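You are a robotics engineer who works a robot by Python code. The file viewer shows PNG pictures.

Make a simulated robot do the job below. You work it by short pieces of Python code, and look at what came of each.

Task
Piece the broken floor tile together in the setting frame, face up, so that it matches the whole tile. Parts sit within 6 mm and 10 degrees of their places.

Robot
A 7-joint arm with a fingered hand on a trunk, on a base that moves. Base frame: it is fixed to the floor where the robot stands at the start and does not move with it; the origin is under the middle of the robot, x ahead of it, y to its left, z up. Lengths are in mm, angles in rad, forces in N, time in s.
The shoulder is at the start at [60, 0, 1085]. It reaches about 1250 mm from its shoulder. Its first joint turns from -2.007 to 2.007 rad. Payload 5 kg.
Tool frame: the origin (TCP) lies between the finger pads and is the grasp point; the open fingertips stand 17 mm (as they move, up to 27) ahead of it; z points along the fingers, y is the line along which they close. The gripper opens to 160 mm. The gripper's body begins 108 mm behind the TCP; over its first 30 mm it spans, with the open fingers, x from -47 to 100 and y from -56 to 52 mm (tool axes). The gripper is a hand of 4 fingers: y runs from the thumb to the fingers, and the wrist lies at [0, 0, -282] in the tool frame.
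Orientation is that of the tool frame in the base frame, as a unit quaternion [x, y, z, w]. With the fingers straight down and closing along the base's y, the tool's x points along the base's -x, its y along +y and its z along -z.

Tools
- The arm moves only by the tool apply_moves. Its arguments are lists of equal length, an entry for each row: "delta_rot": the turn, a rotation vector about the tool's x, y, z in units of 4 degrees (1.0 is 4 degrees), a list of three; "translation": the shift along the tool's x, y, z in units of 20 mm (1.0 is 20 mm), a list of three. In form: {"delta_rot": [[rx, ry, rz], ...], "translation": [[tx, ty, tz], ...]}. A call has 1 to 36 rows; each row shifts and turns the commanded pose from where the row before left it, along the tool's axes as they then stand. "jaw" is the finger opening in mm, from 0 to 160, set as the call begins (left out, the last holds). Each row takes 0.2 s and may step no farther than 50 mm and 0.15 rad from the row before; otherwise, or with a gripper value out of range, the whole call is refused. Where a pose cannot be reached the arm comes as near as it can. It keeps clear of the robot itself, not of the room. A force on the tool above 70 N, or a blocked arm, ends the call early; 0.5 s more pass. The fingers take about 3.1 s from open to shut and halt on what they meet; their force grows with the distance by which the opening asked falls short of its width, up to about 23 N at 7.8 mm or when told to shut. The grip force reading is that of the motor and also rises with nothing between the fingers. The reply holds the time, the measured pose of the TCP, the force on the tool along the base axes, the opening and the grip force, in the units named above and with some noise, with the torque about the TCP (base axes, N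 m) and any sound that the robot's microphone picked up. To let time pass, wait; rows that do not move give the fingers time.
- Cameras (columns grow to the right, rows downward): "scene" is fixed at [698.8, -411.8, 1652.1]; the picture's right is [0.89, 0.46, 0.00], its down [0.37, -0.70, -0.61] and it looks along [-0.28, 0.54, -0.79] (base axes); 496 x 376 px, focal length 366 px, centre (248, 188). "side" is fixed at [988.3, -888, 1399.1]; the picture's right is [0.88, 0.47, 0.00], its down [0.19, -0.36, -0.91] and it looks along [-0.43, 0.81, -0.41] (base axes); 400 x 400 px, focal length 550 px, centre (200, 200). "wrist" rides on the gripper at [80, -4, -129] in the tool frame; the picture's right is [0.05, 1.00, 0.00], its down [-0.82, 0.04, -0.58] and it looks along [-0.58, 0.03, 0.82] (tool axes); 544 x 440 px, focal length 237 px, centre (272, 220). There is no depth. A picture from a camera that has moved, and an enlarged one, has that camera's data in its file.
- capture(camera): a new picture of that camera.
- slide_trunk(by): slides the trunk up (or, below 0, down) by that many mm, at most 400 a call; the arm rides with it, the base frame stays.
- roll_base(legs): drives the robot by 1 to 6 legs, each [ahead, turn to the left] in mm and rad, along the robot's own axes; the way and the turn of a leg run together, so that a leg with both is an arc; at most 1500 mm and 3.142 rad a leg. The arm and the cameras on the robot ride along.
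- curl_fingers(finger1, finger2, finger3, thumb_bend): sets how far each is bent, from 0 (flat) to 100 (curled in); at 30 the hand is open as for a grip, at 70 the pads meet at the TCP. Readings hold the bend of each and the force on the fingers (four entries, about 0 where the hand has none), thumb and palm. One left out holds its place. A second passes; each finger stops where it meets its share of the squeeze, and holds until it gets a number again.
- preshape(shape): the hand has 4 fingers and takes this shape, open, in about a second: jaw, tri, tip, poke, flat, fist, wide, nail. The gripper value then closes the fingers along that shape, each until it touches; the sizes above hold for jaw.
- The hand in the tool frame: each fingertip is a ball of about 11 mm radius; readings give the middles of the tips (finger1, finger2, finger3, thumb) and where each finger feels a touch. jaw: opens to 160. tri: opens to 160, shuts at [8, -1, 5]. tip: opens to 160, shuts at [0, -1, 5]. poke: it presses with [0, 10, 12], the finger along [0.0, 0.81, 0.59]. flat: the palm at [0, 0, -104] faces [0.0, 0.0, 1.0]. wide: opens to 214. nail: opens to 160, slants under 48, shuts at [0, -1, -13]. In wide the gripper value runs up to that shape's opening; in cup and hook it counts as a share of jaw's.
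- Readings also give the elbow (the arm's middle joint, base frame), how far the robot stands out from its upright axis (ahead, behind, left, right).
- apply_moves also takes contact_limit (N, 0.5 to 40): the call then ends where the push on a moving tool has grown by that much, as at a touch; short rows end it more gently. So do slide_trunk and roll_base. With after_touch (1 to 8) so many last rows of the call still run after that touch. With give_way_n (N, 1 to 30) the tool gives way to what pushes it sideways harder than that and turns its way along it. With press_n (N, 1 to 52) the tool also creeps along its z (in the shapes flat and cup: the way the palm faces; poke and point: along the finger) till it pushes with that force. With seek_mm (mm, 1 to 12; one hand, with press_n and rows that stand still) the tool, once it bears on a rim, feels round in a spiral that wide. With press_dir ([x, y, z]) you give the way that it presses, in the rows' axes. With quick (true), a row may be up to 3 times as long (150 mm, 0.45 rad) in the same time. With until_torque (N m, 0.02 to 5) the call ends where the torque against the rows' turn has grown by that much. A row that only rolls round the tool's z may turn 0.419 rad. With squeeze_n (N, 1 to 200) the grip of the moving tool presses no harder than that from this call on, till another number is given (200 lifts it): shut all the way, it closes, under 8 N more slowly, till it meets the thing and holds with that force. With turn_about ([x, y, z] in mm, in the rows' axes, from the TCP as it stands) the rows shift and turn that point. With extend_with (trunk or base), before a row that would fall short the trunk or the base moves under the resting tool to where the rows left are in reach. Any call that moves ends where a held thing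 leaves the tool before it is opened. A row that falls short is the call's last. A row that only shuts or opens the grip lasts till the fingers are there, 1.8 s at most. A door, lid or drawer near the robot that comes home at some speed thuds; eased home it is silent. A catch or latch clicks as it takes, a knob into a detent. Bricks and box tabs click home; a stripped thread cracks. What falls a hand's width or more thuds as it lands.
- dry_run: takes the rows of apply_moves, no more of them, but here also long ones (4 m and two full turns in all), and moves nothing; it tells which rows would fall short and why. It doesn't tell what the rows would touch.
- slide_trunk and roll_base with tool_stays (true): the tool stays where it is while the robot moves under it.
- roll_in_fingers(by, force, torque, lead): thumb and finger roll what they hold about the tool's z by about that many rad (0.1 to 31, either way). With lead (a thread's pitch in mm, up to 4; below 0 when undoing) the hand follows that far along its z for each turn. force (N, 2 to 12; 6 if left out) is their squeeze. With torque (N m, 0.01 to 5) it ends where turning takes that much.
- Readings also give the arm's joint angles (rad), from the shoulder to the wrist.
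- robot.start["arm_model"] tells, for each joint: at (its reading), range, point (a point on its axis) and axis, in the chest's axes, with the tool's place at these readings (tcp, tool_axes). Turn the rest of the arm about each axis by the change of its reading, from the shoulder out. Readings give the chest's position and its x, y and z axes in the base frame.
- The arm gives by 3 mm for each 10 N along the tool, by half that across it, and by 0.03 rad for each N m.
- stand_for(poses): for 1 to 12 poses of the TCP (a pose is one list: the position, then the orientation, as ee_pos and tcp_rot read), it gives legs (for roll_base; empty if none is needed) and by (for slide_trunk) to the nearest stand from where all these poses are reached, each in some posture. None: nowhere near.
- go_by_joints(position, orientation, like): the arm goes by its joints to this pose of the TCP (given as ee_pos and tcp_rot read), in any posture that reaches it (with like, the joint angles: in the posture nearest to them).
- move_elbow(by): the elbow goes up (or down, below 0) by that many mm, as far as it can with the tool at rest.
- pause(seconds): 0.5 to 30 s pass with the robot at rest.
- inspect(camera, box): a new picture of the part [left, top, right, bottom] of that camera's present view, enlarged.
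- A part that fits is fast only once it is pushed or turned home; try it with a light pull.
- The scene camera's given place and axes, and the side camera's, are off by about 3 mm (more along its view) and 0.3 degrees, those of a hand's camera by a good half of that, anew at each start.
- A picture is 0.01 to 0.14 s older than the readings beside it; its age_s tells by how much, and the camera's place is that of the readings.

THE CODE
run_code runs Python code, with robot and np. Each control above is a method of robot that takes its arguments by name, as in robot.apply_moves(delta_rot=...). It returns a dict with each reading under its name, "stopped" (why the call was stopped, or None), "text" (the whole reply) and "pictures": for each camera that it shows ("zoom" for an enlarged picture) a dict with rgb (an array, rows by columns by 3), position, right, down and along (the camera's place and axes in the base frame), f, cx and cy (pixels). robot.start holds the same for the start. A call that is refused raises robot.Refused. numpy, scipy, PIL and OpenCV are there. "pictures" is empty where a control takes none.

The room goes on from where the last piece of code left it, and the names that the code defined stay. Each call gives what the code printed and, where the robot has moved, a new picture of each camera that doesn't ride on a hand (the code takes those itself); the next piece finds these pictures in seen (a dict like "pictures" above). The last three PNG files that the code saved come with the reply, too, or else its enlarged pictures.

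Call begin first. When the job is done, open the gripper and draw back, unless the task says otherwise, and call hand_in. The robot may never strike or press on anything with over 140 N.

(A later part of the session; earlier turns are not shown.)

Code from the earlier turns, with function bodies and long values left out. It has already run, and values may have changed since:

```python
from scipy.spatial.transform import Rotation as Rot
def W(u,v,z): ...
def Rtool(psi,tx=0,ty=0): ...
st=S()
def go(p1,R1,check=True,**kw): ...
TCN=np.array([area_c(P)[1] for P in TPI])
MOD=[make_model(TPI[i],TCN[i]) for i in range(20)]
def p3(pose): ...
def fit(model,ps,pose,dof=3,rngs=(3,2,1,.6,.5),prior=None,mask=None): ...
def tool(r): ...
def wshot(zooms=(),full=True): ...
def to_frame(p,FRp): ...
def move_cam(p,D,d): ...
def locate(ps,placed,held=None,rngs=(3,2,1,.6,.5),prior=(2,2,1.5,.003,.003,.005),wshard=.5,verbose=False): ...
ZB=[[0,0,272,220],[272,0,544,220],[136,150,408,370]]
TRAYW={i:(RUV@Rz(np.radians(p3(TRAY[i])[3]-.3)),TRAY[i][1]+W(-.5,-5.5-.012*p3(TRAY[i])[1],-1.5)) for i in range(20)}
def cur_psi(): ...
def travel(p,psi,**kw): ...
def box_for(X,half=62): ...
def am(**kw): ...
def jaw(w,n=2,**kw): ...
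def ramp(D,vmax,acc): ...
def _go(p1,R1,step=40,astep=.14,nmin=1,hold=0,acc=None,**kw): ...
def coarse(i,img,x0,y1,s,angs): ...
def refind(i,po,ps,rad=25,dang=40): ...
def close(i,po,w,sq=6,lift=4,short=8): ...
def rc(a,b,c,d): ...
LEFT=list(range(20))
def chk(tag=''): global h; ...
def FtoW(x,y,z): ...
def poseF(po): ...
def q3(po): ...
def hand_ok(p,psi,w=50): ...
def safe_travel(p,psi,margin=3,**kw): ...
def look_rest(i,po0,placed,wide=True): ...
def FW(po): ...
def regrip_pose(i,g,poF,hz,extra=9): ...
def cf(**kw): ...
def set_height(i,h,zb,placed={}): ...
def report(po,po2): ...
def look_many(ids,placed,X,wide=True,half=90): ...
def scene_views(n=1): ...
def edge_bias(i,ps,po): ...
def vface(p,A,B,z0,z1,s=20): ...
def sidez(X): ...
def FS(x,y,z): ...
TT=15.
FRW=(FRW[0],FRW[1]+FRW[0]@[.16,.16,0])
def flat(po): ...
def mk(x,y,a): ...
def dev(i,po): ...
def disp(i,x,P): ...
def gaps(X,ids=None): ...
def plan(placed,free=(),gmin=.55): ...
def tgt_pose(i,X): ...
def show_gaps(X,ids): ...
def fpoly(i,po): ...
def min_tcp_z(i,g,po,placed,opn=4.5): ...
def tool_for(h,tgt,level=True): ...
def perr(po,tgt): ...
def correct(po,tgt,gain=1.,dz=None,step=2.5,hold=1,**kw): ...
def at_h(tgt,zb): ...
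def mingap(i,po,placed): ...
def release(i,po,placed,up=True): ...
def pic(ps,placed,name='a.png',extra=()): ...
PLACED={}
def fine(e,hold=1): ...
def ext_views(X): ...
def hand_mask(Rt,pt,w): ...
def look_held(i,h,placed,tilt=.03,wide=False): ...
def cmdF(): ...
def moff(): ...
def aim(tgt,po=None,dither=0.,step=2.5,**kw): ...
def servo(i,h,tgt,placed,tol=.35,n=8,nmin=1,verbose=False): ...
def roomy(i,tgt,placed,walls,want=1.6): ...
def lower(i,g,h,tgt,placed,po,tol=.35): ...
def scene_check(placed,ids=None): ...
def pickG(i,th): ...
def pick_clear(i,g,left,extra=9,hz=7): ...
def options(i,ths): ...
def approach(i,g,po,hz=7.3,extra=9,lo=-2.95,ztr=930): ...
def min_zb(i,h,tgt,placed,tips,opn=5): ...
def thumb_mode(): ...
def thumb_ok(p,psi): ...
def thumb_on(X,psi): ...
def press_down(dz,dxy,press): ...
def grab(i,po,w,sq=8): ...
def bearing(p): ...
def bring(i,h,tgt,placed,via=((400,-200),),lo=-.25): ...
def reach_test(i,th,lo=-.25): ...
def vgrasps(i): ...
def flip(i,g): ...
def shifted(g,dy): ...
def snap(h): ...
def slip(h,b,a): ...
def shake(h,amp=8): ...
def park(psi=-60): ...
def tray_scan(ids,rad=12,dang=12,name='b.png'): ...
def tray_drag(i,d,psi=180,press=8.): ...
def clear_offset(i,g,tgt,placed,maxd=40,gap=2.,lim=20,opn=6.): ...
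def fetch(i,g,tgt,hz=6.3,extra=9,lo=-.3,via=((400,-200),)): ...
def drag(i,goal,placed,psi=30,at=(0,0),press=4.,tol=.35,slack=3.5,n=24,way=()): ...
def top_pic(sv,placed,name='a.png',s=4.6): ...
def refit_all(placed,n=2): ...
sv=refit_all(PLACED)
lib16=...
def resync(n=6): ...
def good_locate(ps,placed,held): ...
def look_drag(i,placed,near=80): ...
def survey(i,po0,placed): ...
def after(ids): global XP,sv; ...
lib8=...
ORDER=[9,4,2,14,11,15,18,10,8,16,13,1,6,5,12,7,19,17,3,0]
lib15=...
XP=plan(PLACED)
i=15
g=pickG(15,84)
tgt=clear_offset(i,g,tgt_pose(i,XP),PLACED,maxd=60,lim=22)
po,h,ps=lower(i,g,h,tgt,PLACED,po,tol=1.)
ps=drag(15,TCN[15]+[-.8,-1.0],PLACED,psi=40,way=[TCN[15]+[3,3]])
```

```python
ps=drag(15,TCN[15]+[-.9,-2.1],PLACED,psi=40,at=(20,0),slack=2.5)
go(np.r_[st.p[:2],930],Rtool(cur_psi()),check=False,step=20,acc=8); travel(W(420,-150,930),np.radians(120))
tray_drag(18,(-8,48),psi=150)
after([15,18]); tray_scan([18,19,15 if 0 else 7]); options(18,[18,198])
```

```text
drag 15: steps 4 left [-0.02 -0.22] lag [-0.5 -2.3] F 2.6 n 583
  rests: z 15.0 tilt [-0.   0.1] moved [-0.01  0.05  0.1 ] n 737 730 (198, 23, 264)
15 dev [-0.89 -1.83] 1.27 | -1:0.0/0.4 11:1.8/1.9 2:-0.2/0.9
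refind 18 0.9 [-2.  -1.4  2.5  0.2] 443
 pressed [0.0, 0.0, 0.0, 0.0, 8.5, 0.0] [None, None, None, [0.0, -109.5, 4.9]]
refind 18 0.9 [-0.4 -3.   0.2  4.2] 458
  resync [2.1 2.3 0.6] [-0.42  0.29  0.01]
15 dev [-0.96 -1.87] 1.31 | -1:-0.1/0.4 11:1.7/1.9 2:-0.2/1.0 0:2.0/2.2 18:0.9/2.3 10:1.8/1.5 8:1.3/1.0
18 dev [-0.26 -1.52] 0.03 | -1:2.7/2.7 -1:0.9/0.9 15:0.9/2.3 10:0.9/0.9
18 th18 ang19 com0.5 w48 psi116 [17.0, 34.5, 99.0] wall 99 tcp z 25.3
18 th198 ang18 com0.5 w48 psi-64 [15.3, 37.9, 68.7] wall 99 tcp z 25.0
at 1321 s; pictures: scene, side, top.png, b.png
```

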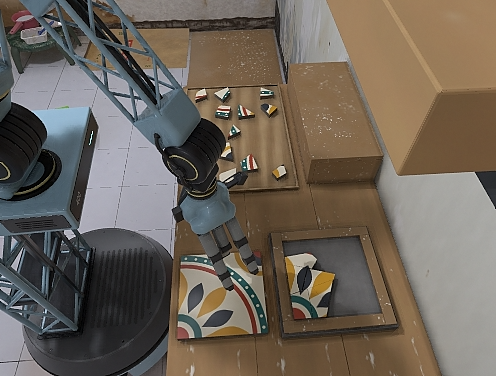

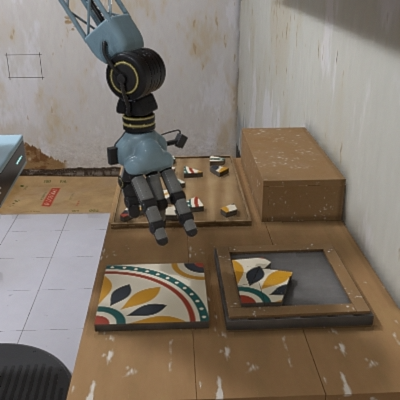

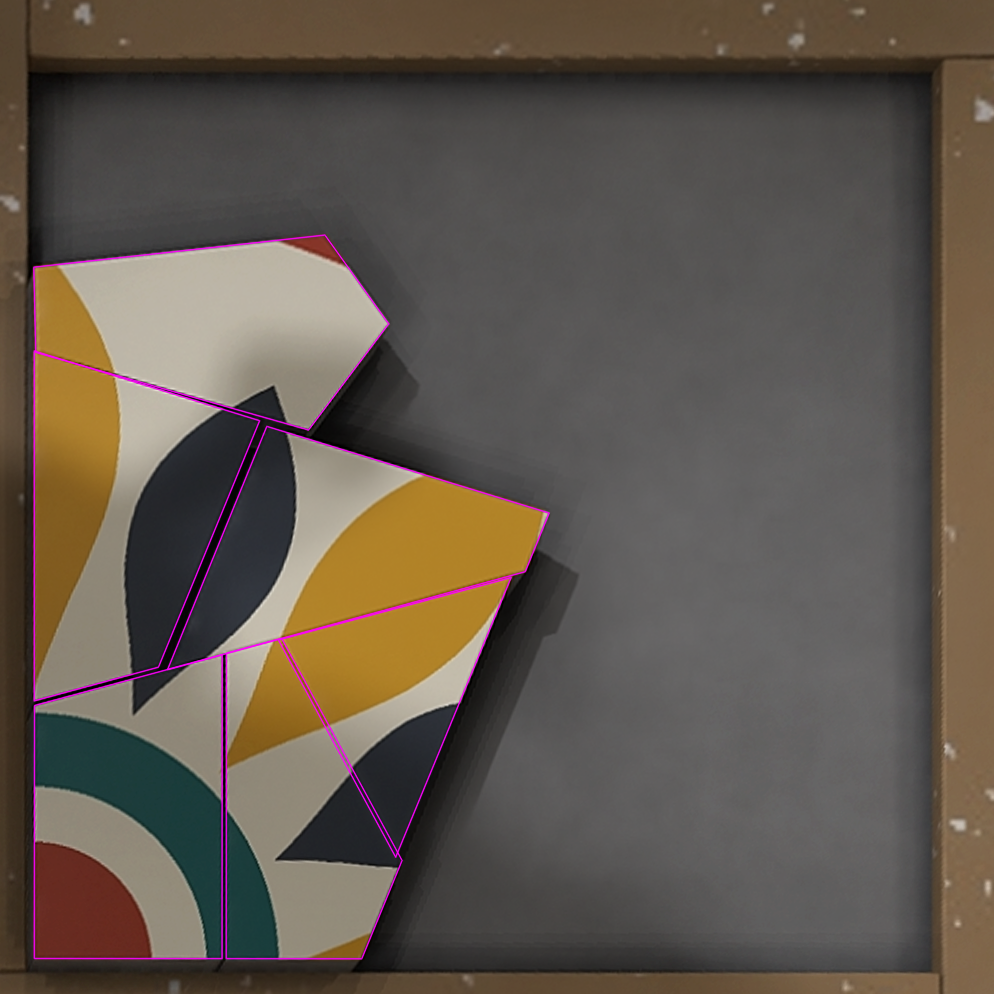

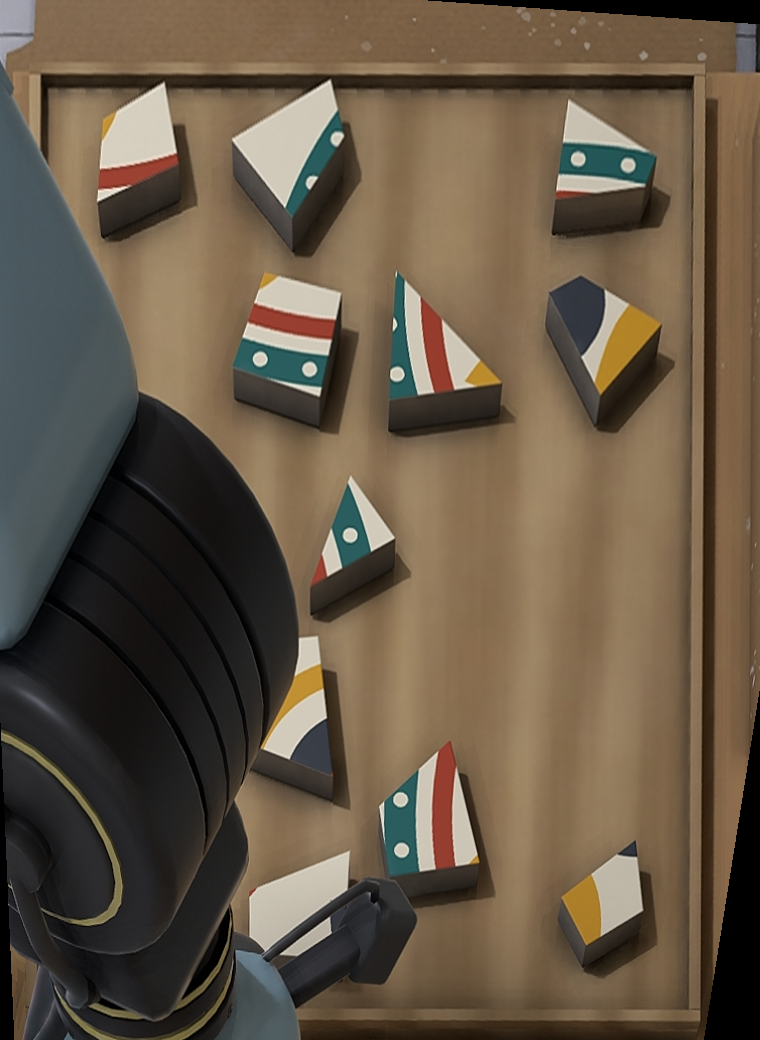

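```python
_go0=_go; RLOG=[]
def _go(p1,R1,*a,**kw):
    p0=st.p.copy(); r=_go0(p1,R1,*a,**kw)
    if r['stopped']: RLOG.clear()
    else: RLOG.append(np.r_[Rot.from_matrix(tool(r)[0]@st.R.T).as_rotvec(),min(1.,.1+np.linalg.norm(st.p-p0)/20)*(1 if kw.get('hold') else .3)])
    return r
def resync(n=4):
    if len(RLOG)>8:
        L=np.array(RLOG); b=(L[:,:3]*L[:,3:]).sum(0)/(L[:,3].sum()+.5); st.R=Rot.from_rotvec(b).as_matrix()@st.R; RLOG.clear()
    else: b=np.zeros(3)
    dp=[]
    for k in range(n):
        r=go(st.p+np.array([[4,0,2],[0,4,-2],[-4,0,2],[0,-4,-2]][k]),st.R,check=False,hold=2); dp.append(tool(r)[1]-st.p+[0,0,1.2])
    dp=np.mean(dp,0); st.p=st.p+dp; RLOG.clear()
    if np.abs(dp).max()>1.5: print('  resync',dp.round(1),np.degrees(b).round(2))
i=18; g=pickG(18,198); tgt=mk(*(TCN[18]+[.2,-.7]),0)
po,h,ps=fetch(i,g,tgt,hz=6.3)
po,h,ps=lower(i,g,h,tgt,PLACED,po); print(st.r['finger forces'],st.r.get('touch')); pic(ps,{**PLACED,i:po})
```

```text
refind 18 0.85 [ 0.  -2.3  2.3 -0.1] 472
ready 18 at [ 2.51 -1.2   5.9 ] tilt(x,y) [0.14 0.12] yaw -108.10 472 err [ 0.05 -0.62  0.4 ] [0.0, 0.0, 0.0, 0.1, 0.1, 0.0]
 held at [2.72 0.85 6.26] tilt(x,y) [0.19 0.37] yaw -107.91 [0.0, 4.7, 0.1, 0.0, 5.1, 0.1] [0.0, 58.0, 2.0, 61.0] 60.3
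 lifted at [2.71 1.05 6.43] tilt(x,y) [ 0.05 -0.05] yaw -107.91 432 [0.0, 4.7, 0.0, 0.0, 4.6, 0.0]
 slip in shake 0.01 [0.0, 4.5, 0.1, 0.0, 4.6, 0.0]
  zb 19.7 err [0.1  0.27] rot [-0.19 -0.    0.08] tries 4 gap 1.27 | at [3.13 1.02 5.9 ] tilt(x,y) [ 0.05 -0.42] yaw -107.93 n 437 ext [282, 341] dz 0.5 (61, 5, 326)
  release height 4.8 stages [16.5 12.   7.5  4.8  4.8]
  zb 16.3 err [-0.21  0.23] rot [-0.22  0.    0.11] tries 1 gap 1.38 | at [3.1  1.04 5.98] tilt(x,y) [ 0.04 -0.45] yaw -107.96 n 436 ext [281, 323] dz 0.41 (55, 5, 328)
  zb 12.5 err [0.13 0.18] rot [-0.19 -0.05  0.07] tries 0 gap 1.25 | at [3.15 1.06 5.91] tilt(x,y) [ 0.04 -0.4 ] yaw -107.91 n 434 ext [280, 331] dz 0.47 (50, 5, 335)
  zb 7.1 err [-0.15 -0.24] rot [-0.37 -0.39 -0.15] tries 2 gap 1.64 | at [2.89 1.14 6.43] tilt(x,y) [-0.33 -0.15] yaw -107.71 n 423 ext [276, 332] dz -0.02 (48, 6, 337)
  zb 4.7 err [-0.11 -0.24] rot [-0.32 -0.16 -0.03] tries 0 gap 1.65 | at [2.97 1.16 6.22] tilt(x,y) [-0.16 -0.36] yaw -107.82 n 427 ext [277, 330] dz 0.19 (47, 6, 339)
  zb 4.6 err [0.45 0.84] rot [ 0.27 -0.17  0.02] tries 7 gap 0.88 | at [3.19 1.12 5.8 ] tilt(x,y) [ 0.07 -0.38] yaw -107.84 n 429 ext [282, 339] dz 0.55 (44, 6, 342)
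[0.1, 5.6, 0.0, 0.1, 4.4, 0.0] [None, [1.9, 27.6, 9.0], None, [3.1, -21.3, 4.8]]
at 1358 s; pictures: scene, side, a.png
```

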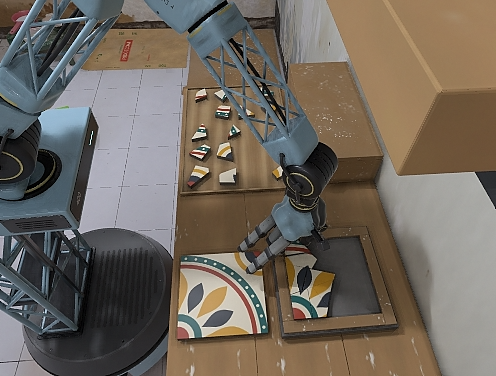

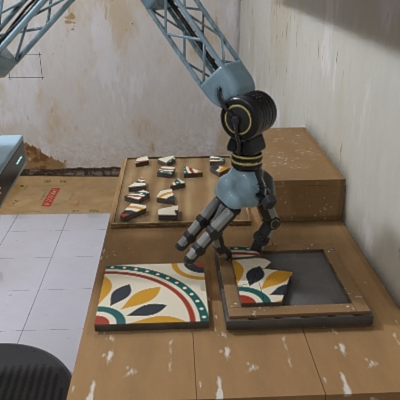

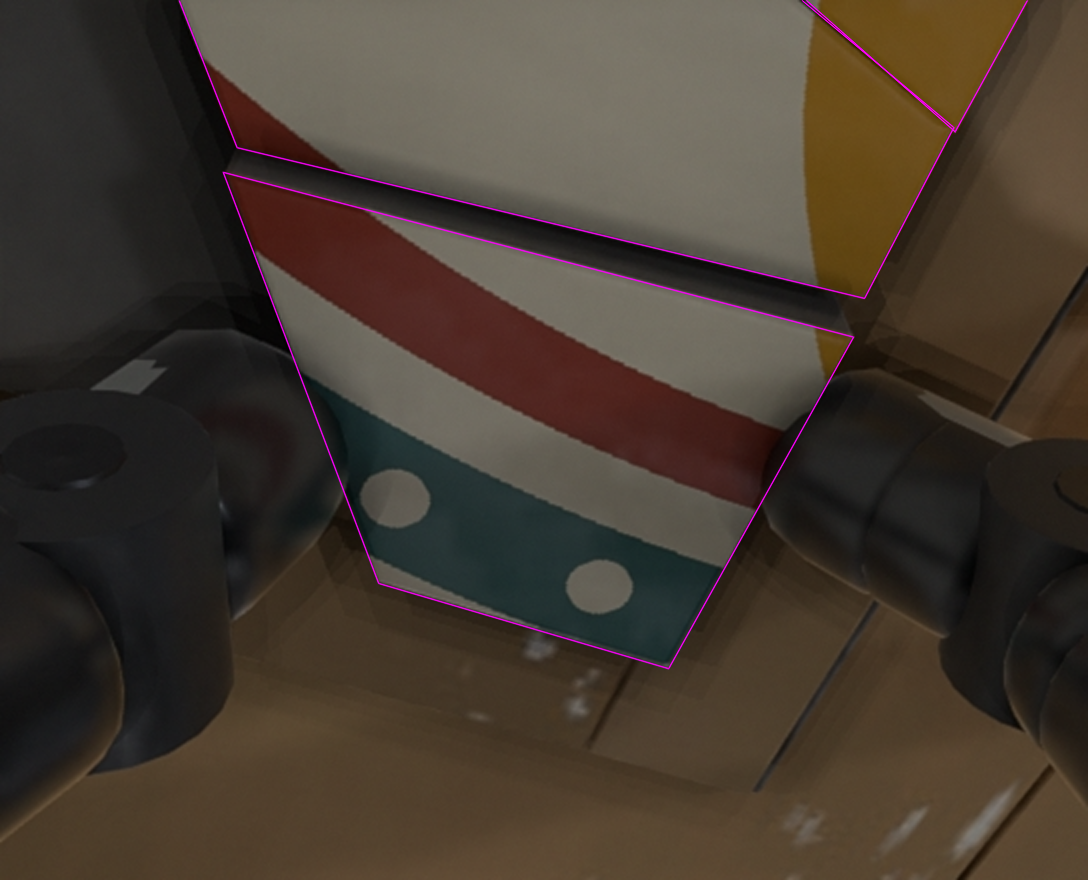

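```python
lib8=lib8.replace("S_.append((ze,tgt)); print","S_+=[] if S_ and S_[-1][0]==ze and np.linalg.norm(S_[-1][1][1]-tgt[1])<.7 else [(ze,tgt)]; print"); exec(lib8)
ps=release(i,po,PLACED); pic(ps,PLACED)
assert abs(st.p6[1][2]-TT)<.6
ps=drag(18,TCN[18]+[-1.,1.],PLACED,psi=-60,slack=2.5)
after([18,10,8]); options(10,[15,195]); options(8,[159,339])
```

```text
rests: z 15.0 tilt [-0.1  0.3] moved [ 0.41 -0.73  0.57] n 1292 1298 (123, 11, 376)
18 dev [ 0.16 -2.27] 0.55 | -1:3.4/3.7 -1:1.1/1.6 15:0.5/1.3
  drag 18: steps 4 left [-0.02  0.45] lag [-0.6  3. ] F 3.6 n 828
  rests: z 15.0 tilt [-0.1  0. ] moved [ 0.03  0.2  -0.07] n 1172 1169 (98, 16, 1133)
18 dev [-0.94  0.76] 0.51 | -1:0.3/0.7 -1:0.0/0.5 15:3.6/4.4
  scene: 2 moved [ 0. -0. -0.] z 15.01 tilt [-1.1  0.7] 669
18 dev [-0.92  0.78] 0.47 | -1:0.3/0.6 -1:0.1/0.5 15:3.6/4.4 10:1.0/0.7
10 dev [-0.89  0.31] 0.18 | -1:0.8/1.0 18:1.0/0.7 15:2.6/2.4 8:0.9/0.9
8 dev [-1.22  0.27] 0.14 | -1:0.8/1.0 3:1.9/1.8 0:3.2/3.1 16:2.4/2.4 15:2.0/1.8 10:0.9/0.9
10 th15 ang21 com0.4 w23 psi-40 [35.7, 118.1, 70.5] wall 98 tcp z 34.3
10 th195 ang23 com0.5 w23 psi140 [34.1, 120.4, 99.0] wall 99 tcp z 34.0
8 th159 ang19 com0.3 w30 psi-9 [39.6, 6.2, 99.0] wall 99 tcp z 20.1
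8 th339 ang17 com0.3 w30 psi171 [39.9, 10.2, 99.0] wall 74 tcp z 24.9
at 1391 s; pictures: scene, side, a.png, top.png
```

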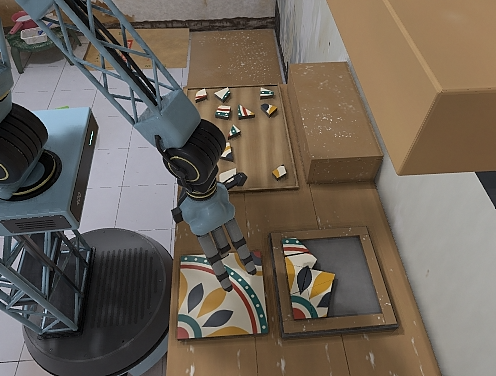

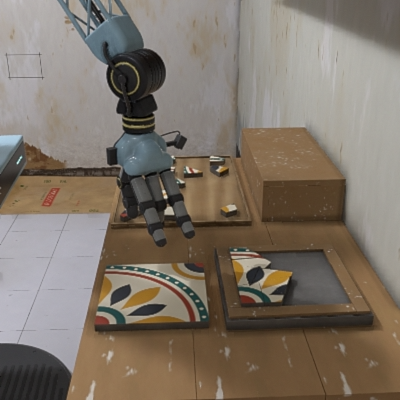

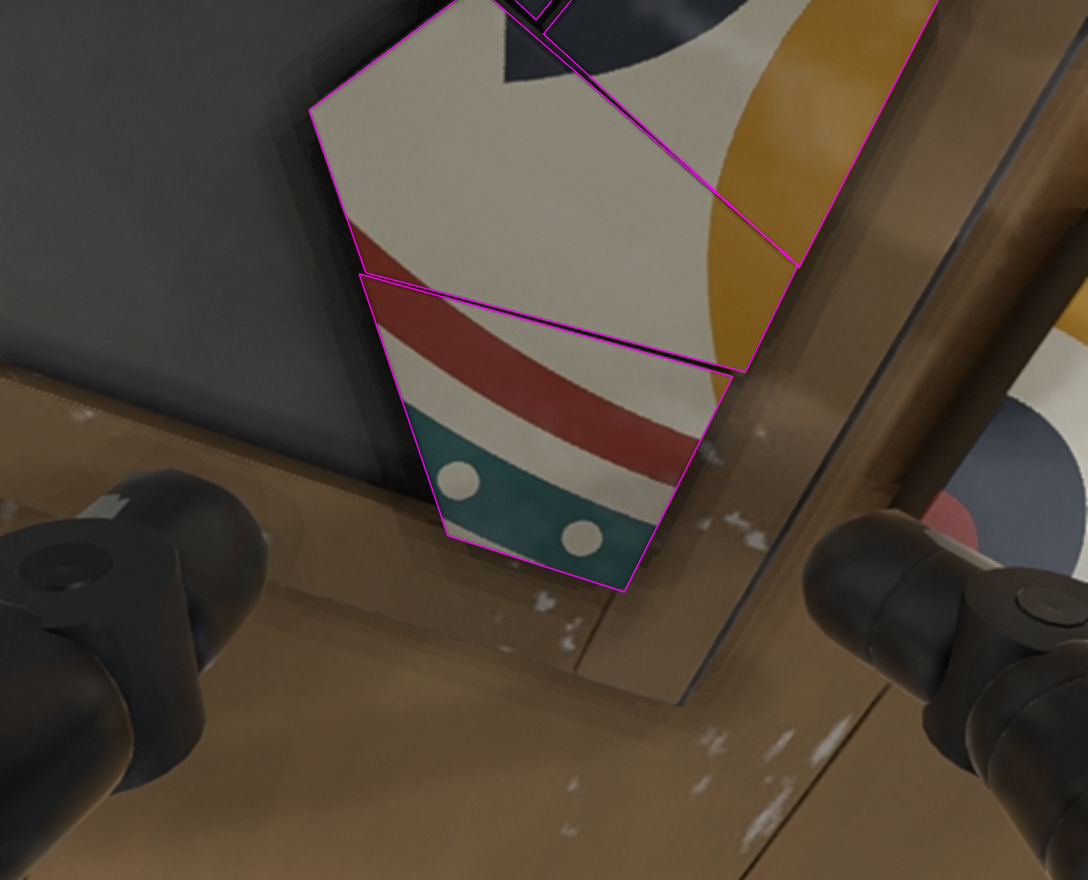

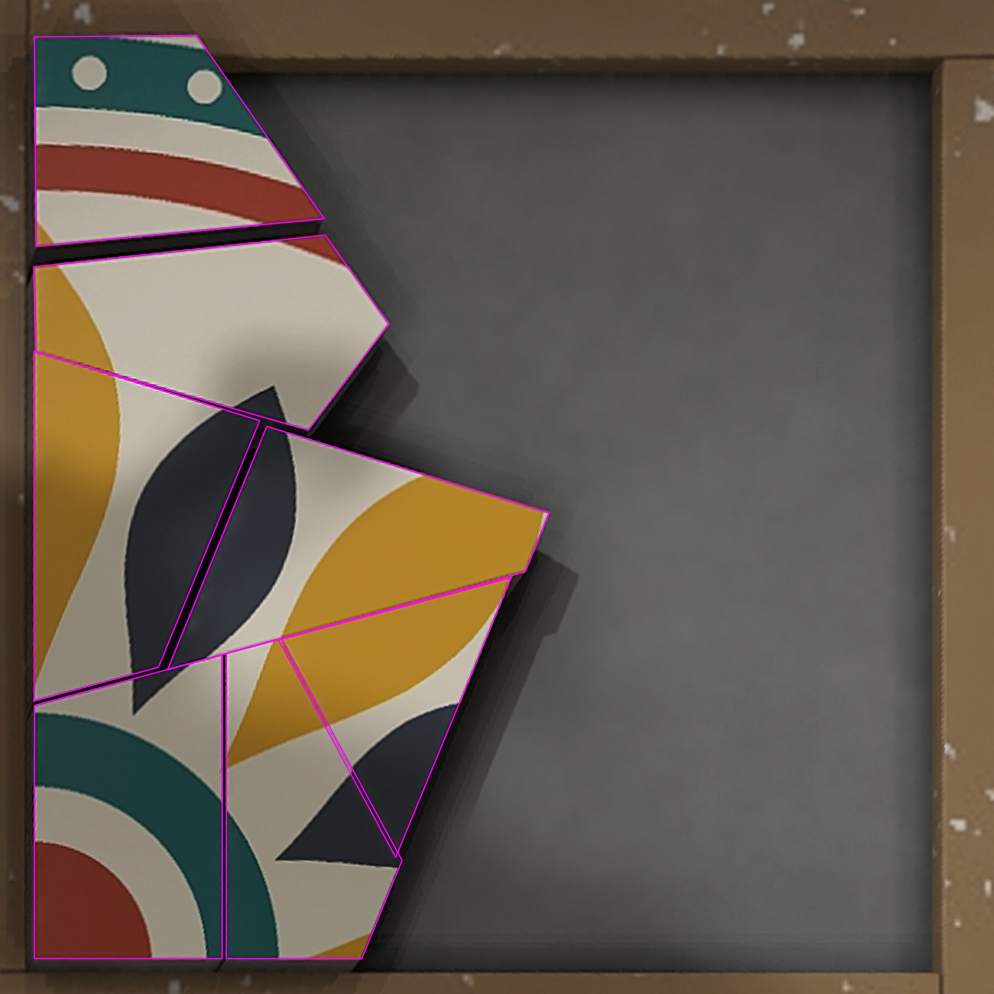

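```python
i=10; g=pickG(10,15); tgt=clear_offset(i,g,tgt_pose(i,XP),PLACED,maxd=60,lim=21,gap=2.5); print((tgt[1][:2]-TCN[i]).round(1))
po,h,ps=fetch(i,g,tgt,hz=5.5)
po,h,ps=lower(i,g,h,tgt,PLACED,po,tol=1.); print(st.r['finger forces'],st.r.get('touch'))
ps=release(i,po,PLACED); pic(ps,PLACED)
```

```text
[40.5 -7. ]
refind 10 0.81 [-0.3 -2.8  1.9  0. ] 265
ready 10 at [ 3.79 -1.32  5.34] tilt(x,y) [0.   0.02] yaw 75.12 287 err [-0.24 -0.69  0.16] [0.0, 0.1, 0.0, 0.0, 0.0, 0.0]
 held at [4.08 1.73 4.84] tilt(x,y) [-0.19 -2.09] yaw 75.33 [0.0, 4.7, 0.1, 0.0, 4.5, 0.0] [0.0, 64.0, 0.0, 66.0] 66.7
 lifted at [4.02 1.74 5.  ] tilt(x,y) [-0.63 -2.51] yaw 75.36 247 [0.1, 4.6, 0.1, 0.0, 4.4, 0.0]
 slip in shake 0.01 [0.0, 4.6, 0.1, 0.1, 4.5, 0.0]
  zb 19.4 err [-0.09  0.19] rot [-0.26 -0.2  -0.26] tries 4 gap 8.27 | at [4.67 1.81 4.14] tilt(x,y) [-0.8  -3.28] yaw 75.56 n 255 ext [137, 161] dz 0.52 (202, 23, 454)
  release height 3.0 stages [16.5 12.   7.5  3. ]
  zb 16.4 err [0.89 0.27] rot [-0.23 -0.14  0.22] tries 2 gap 8.44 | at [4.6  1.81 4.27] tilt(x,y) [-0.84 -3.25] yaw 75.55 n 255 ext [155, 168] dz 0.43 (198, 23, 471)
  zb 11.7 err [ 0.2  -0.84] rot [-0.25 -0.09  0.21] tries 0 gap 7.33 | at [4.61 1.8  4.25] tilt(x,y) [-0.83 -3.18] yaw 75.57 n 253 ext [157, 160] dz 0.46 (196, 23, 436)
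  zb 7.6 err [0.5 0.6] rot [-0.21  0.27 -0.15] tries 2 gap 8.70 | at [4.57 1.85 4.35] tilt(x,y) [-0.78 -3.24] yaw 75.45 n 254 ext [117, 167] dz 0.31 (198, 23, 409)
  zb 2.6 err [0.09 0.13] rot [-0.24  0.31 -0.24] tries 0 gap 8.21 | at [4.66 1.83 4.2 ] tilt(x,y) [-0.8  -3.25] yaw 75.51 n 255 ext [140, 170] dz 0.29 (184, 23, 384)
[0.0, 4.4, 0.0, 0.1, 4.4, 0.0] [None, [3.2, 13.3, 4.4], None, [3.5, -9.0, 3.9]]
  rests: z 15.0 tilt [0.1 0.1] moved [-0.38  0.89 -1.11] n 841 843 (238, 24, 903)
10 dev [40.   -6.22] -0.69 | -1:7.6/7.1 18:31.4/30.5 15:32.3/32.0
at 1428 s; pictures: scene, side, a.png
```

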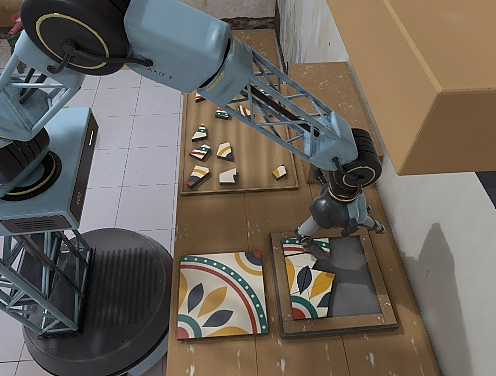

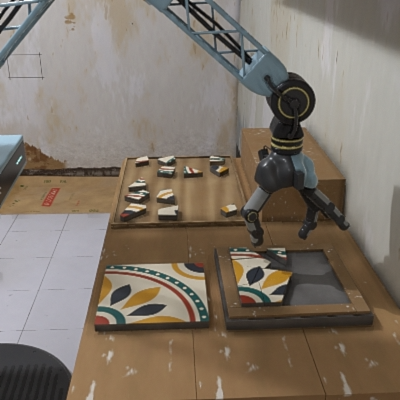

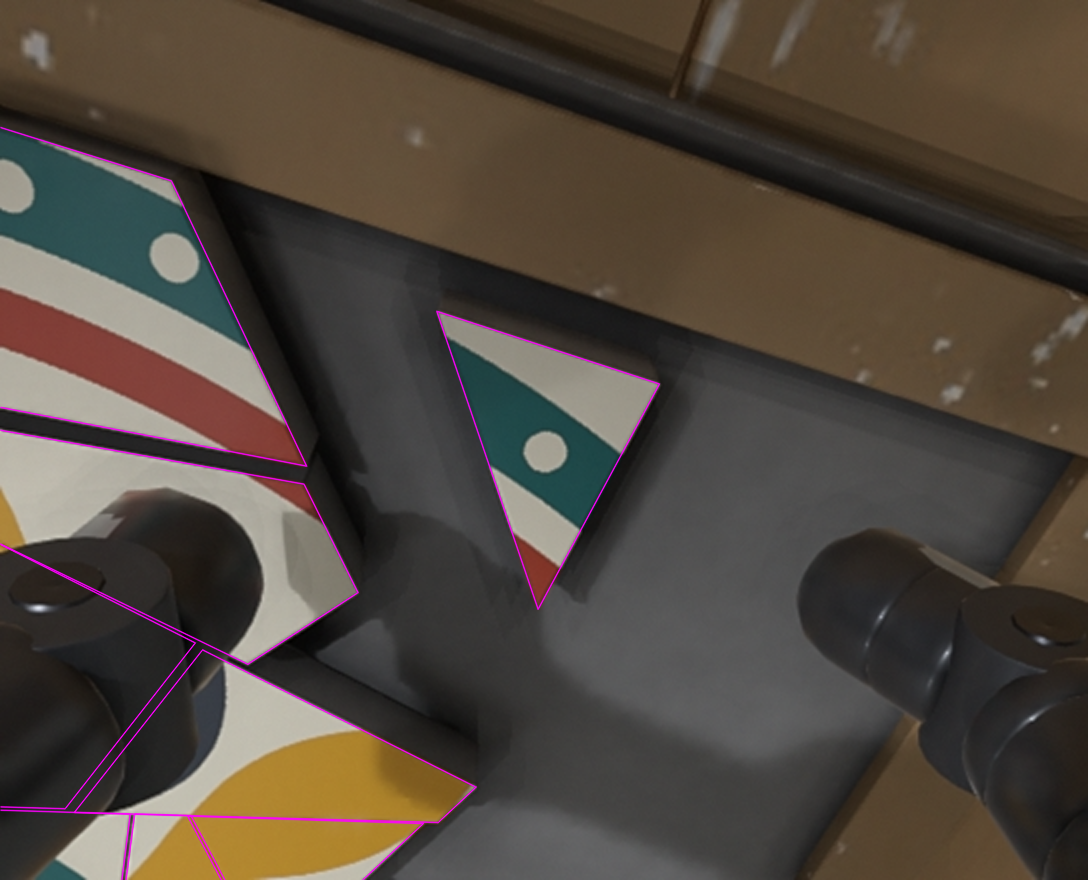

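```python
import inspect as _ins, dis
i=10
ps=drag(10,TCN[10]+[-1.2,0.6],PLACED,psi=-60,way=[TCN[10]+[4,-1]])
for k in PLACED: print(k,dev(k,PLACED[k]))
```

```text
drag 10: steps 14 left [ 0.6  -0.04] lag [-3.  -0.1] F 3.6 n 375
  rests: z 15.0 tilt [0.2 0. ] moved [ 0.14 -0.44 -0.06] n 684 680 (99, 13, 1144)
10 dev [-1.67  0.2 ] 1.49 | -1:0.6/1.6 18:-0.3/0.5 15:2.4/2.4
9 [-1.40038768 -1.01631261 -0.00125524]
4 [-1.11612049 -0.98654724 -0.00071147]
2 [-1.15333867 -1.19581735  0.00001601]
14 [-3.26593266 -1.77320577 -0.00322623]
11 [-0.68475854 -2.047429    0.00234496]
15 [-0.95429101 -1.86440447  0.02184078]
18 [-0.92117786  0.78100122  0.00827627]
10 [-1.6676472   0.20405462  0.02609163]
at 1454 s; pictures: scene, side, 3817_zoom.png, 3818_zoom.png, 3819_zoom.png
```

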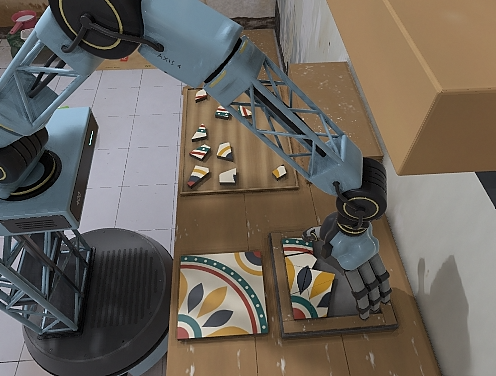

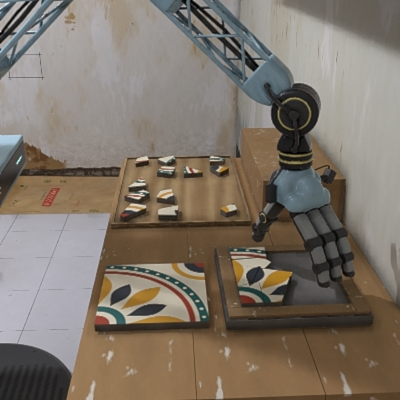

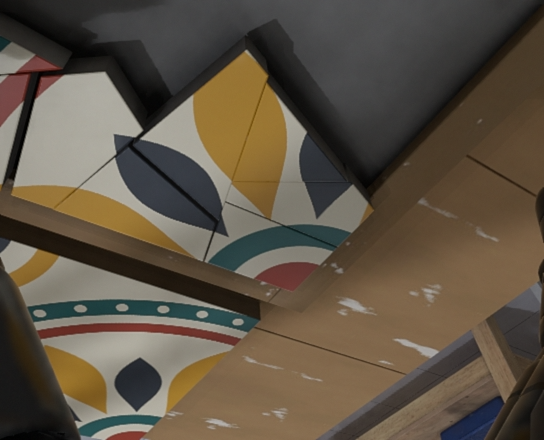

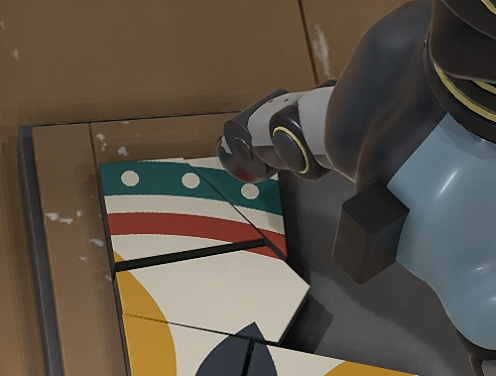

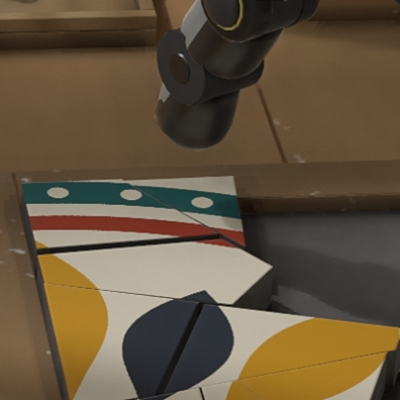

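```python
i=15
ps=drag(15,TCN[15]+[-0.8,0.5],PLACED,psi=-60)
after([8,16,13])
for k in PLACED: print(k,np.round(dev(k,PLACED[k]),2))
```

```text
drag 15: steps 3 left [-0.02 -0.43] lag [-0.5  2.7] F 3.6 n 603
  rests: z 15.0 tilt [-0.1  0.1] moved [-0.01 -0.07 -0.03] n 704 703 (86, 15, 1506)
15 dev [-0.79  0.86] 1.01 | -1:0.2/0.5 11:4.3/4.4 2:2.6/3.6 18:1.0/1.6 10:0.7/0.8
8 dev [-0.85  0.61] -0.16 | -1:0.7/0.5 3:1.9/1.8 0:2.3/2.3 16:2.2/2.1 15:0.8/0.6 10:2.5/1.1
16 dev [0.31 0.43] 0.01 | -1:0.9/0.9 -1:0.8/0.8 8:2.2/2.1 13:0.9/0.8 3:1.8/1.8
13 dev [0.42 0.88] 0.04 | -1:0.8/0.8 16:0.9/0.8 6:0.8/0.8 3:2.1/2.1 1:0.9/1.0
9 [-1.4  -1.02 -0.  ]
4 [-1.12 -0.99 -0.  ]
2 [-1.14 -1.12  0.  ]
14 [-3.27 -1.77 -0.  ]
11 [-0.69 -2.05  0.  ]
15 [-0.8   0.92  0.02]
18 [-0.96  0.74  0.01]
10 [-1.69  0.23  0.02]
at 1477 s; pictures: scene, side, top.png
```

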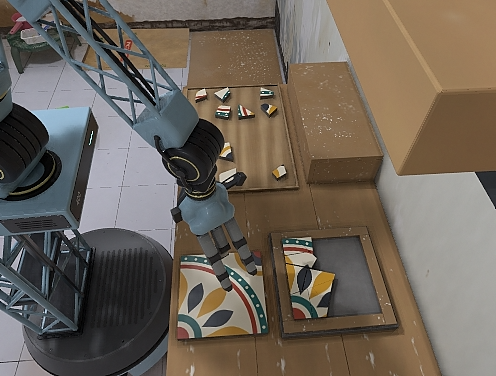

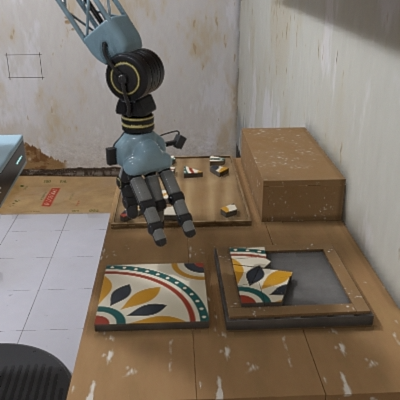

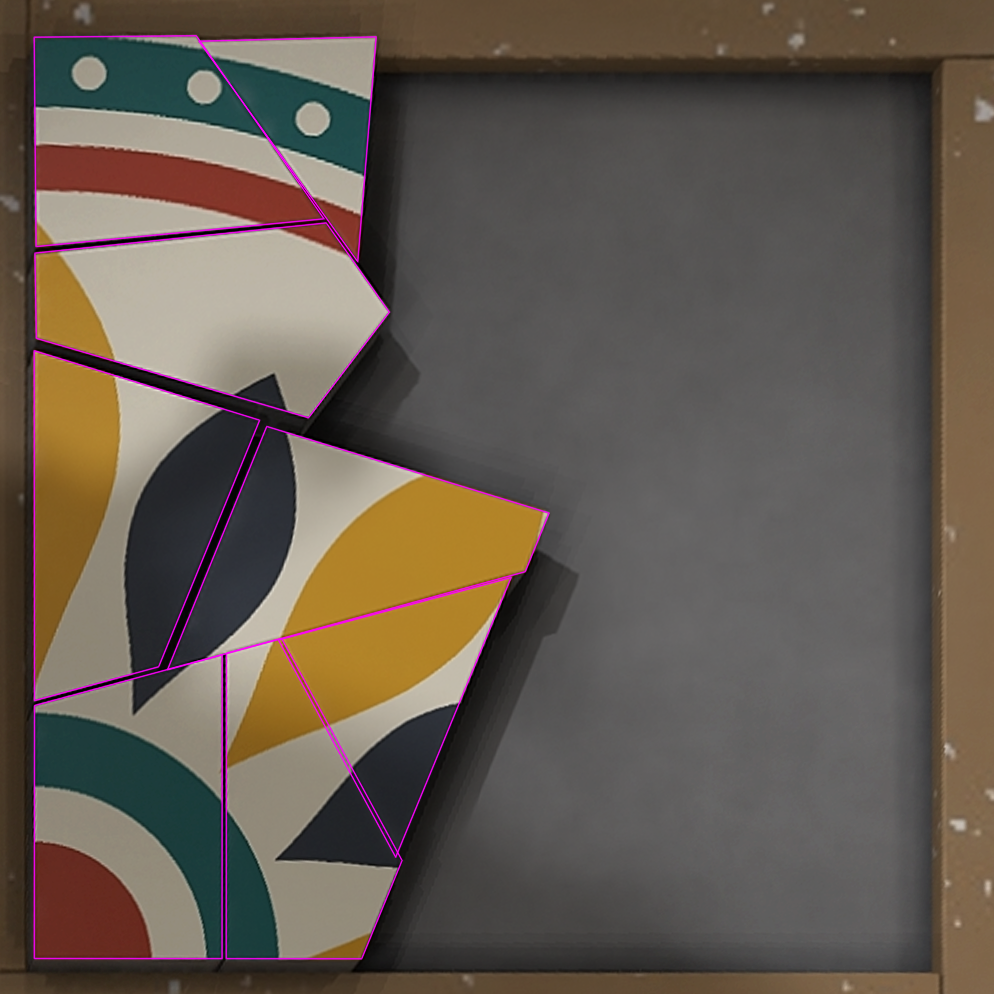

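```python
import cv2
from PIL import Image
def layout(name='lay.png',s=4):
    im=np.full((int(215*s),int(215*s),3),255,np.uint8)
    T=lambda P:np.int32(np.c_[(P[:,0]+7)*s,(208-P[:,1])*s])
    cv2.polylines(im,[T(np.array([[-.6,-.6],[200.6,-.6],[200.6,200.6],[-.6,200.6]]))],True,(0,0,0),1)
    for k in range(20):
        po=PLACED[k] if k in PLACED else tgt_pose(k,XP)
        P=fpoly(k,po)
        if k in PLACED: cv2.fillPoly(im,[T(P)],(200,230,200))
        cv2.polylines(im,[T(P)],True,(200,0,0),1)
        c=T(P.mean(0)[None])[0]; cv2.putText(im,str(k),(int(c[0])-10,int(c[1])+8),0,.8,(0,0,200),2)
    Image.fromarray(im).save(name)
layout()
options(8,[159,339])
options(16,[105,285])
options(13,[192,12])
for k in LEFT: print(k,np.round(p3(TRAYW[k]),1))
```

```text
8 th159 ang19 com0.3 w30 psi-9 [45.1, 6.2, 99.0] wall 99 tcp z 34.0
8 th339 ang17 com0.3 w30 psi171 [43.6, 10.2, 99.0] wall 74 tcp z 34.3
16 th105 ang15 com0.3 w35 psi-32 [20.0, -0.1, 99.0] wall 99 tcp z 25.0
16 th285 ang17 com0.2 w35 psi148 [20.8, 2.8, 99.0] wall 35 tcp z 25.3
13 th192 ang14 com0.4 w59 psi81 [25.9, 86.8, 99.0] wall 32 tcp z 25.3
13 th12 ang15 com0.4 w59 psi-99 [25.3, 90.5, 99.0] wall -9 tcp z 25.0
0 [ 287.5  340.7  820.5 -131.9    0.     0. ]
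1 [366.5 339.7 820.5 120.8   0.    0. ]
3 [518.3 333.5 820.5  30.6   0.    0. ]
5 [ 364.1  246.6  820.5 -109.3    0.     0. ]
6 [433.6 237.8 820.5 150.3   0.    0. ]
7 [520.2 249.4 820.5  48.8   0.    0. ]
8 [ 288.1  147.   820.5 -167.7    0.     0. ]
12 [289.2  63.6 820.5  51.5   0.    0. ]
13 [ 364.3   61.6  820.5 -111.2    0.     0. ]
16 [ 281.1  -27.4  820.5 -136.6    0.     0. ]
17 [370.5 -39.1 820.5 107.3   0.    0. ]
19 [522.5 -31.3 820.5 -63.    0.    0. ]
at 1477 s; pictures: lay.png
```

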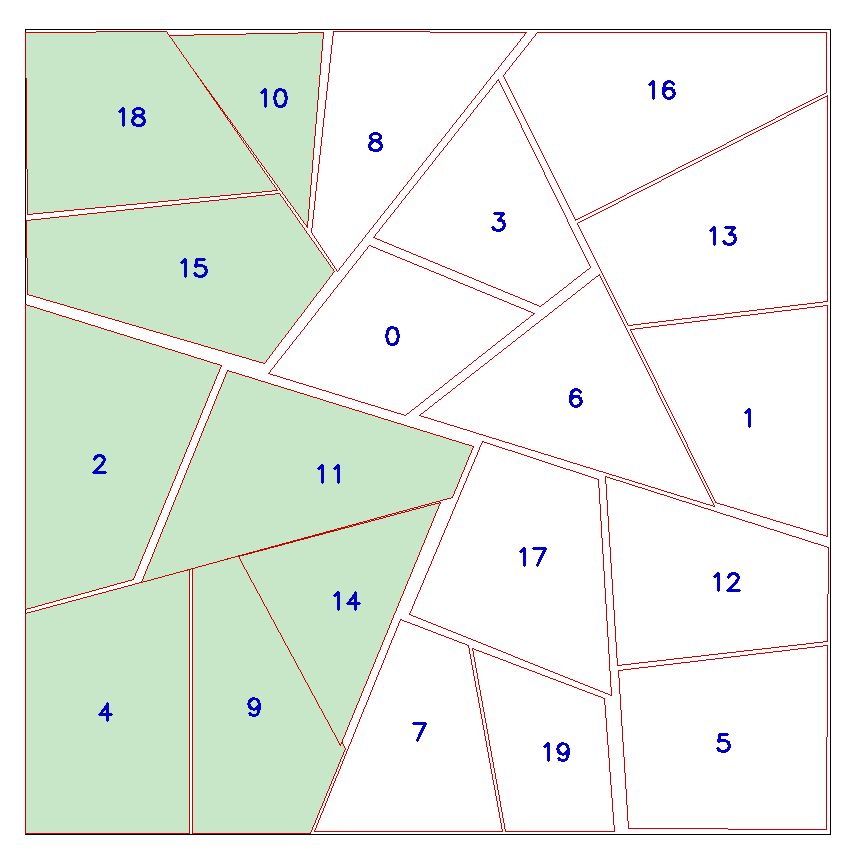

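```python
i=8; g=pickG(8,159)
XP=plan(PLACED)
t0=tgt_pose(i,XP)
tgt=clear_offset(i,g,t0,PLACED,maxd=60,lim=21,gap=2.5)
print(dev(i,t0),dev(i,tgt), min_tcp_z(i,g,tgt,PLACED))
print(reach_test(i,159))
```

```text
[-0.85217756  0.61083693 -0.00283344] [27.33860106 -9.64976737 -0.00283344] 19.3
(-201, 'every row is in reach')
at 1477 s; pictures: scene, side
```

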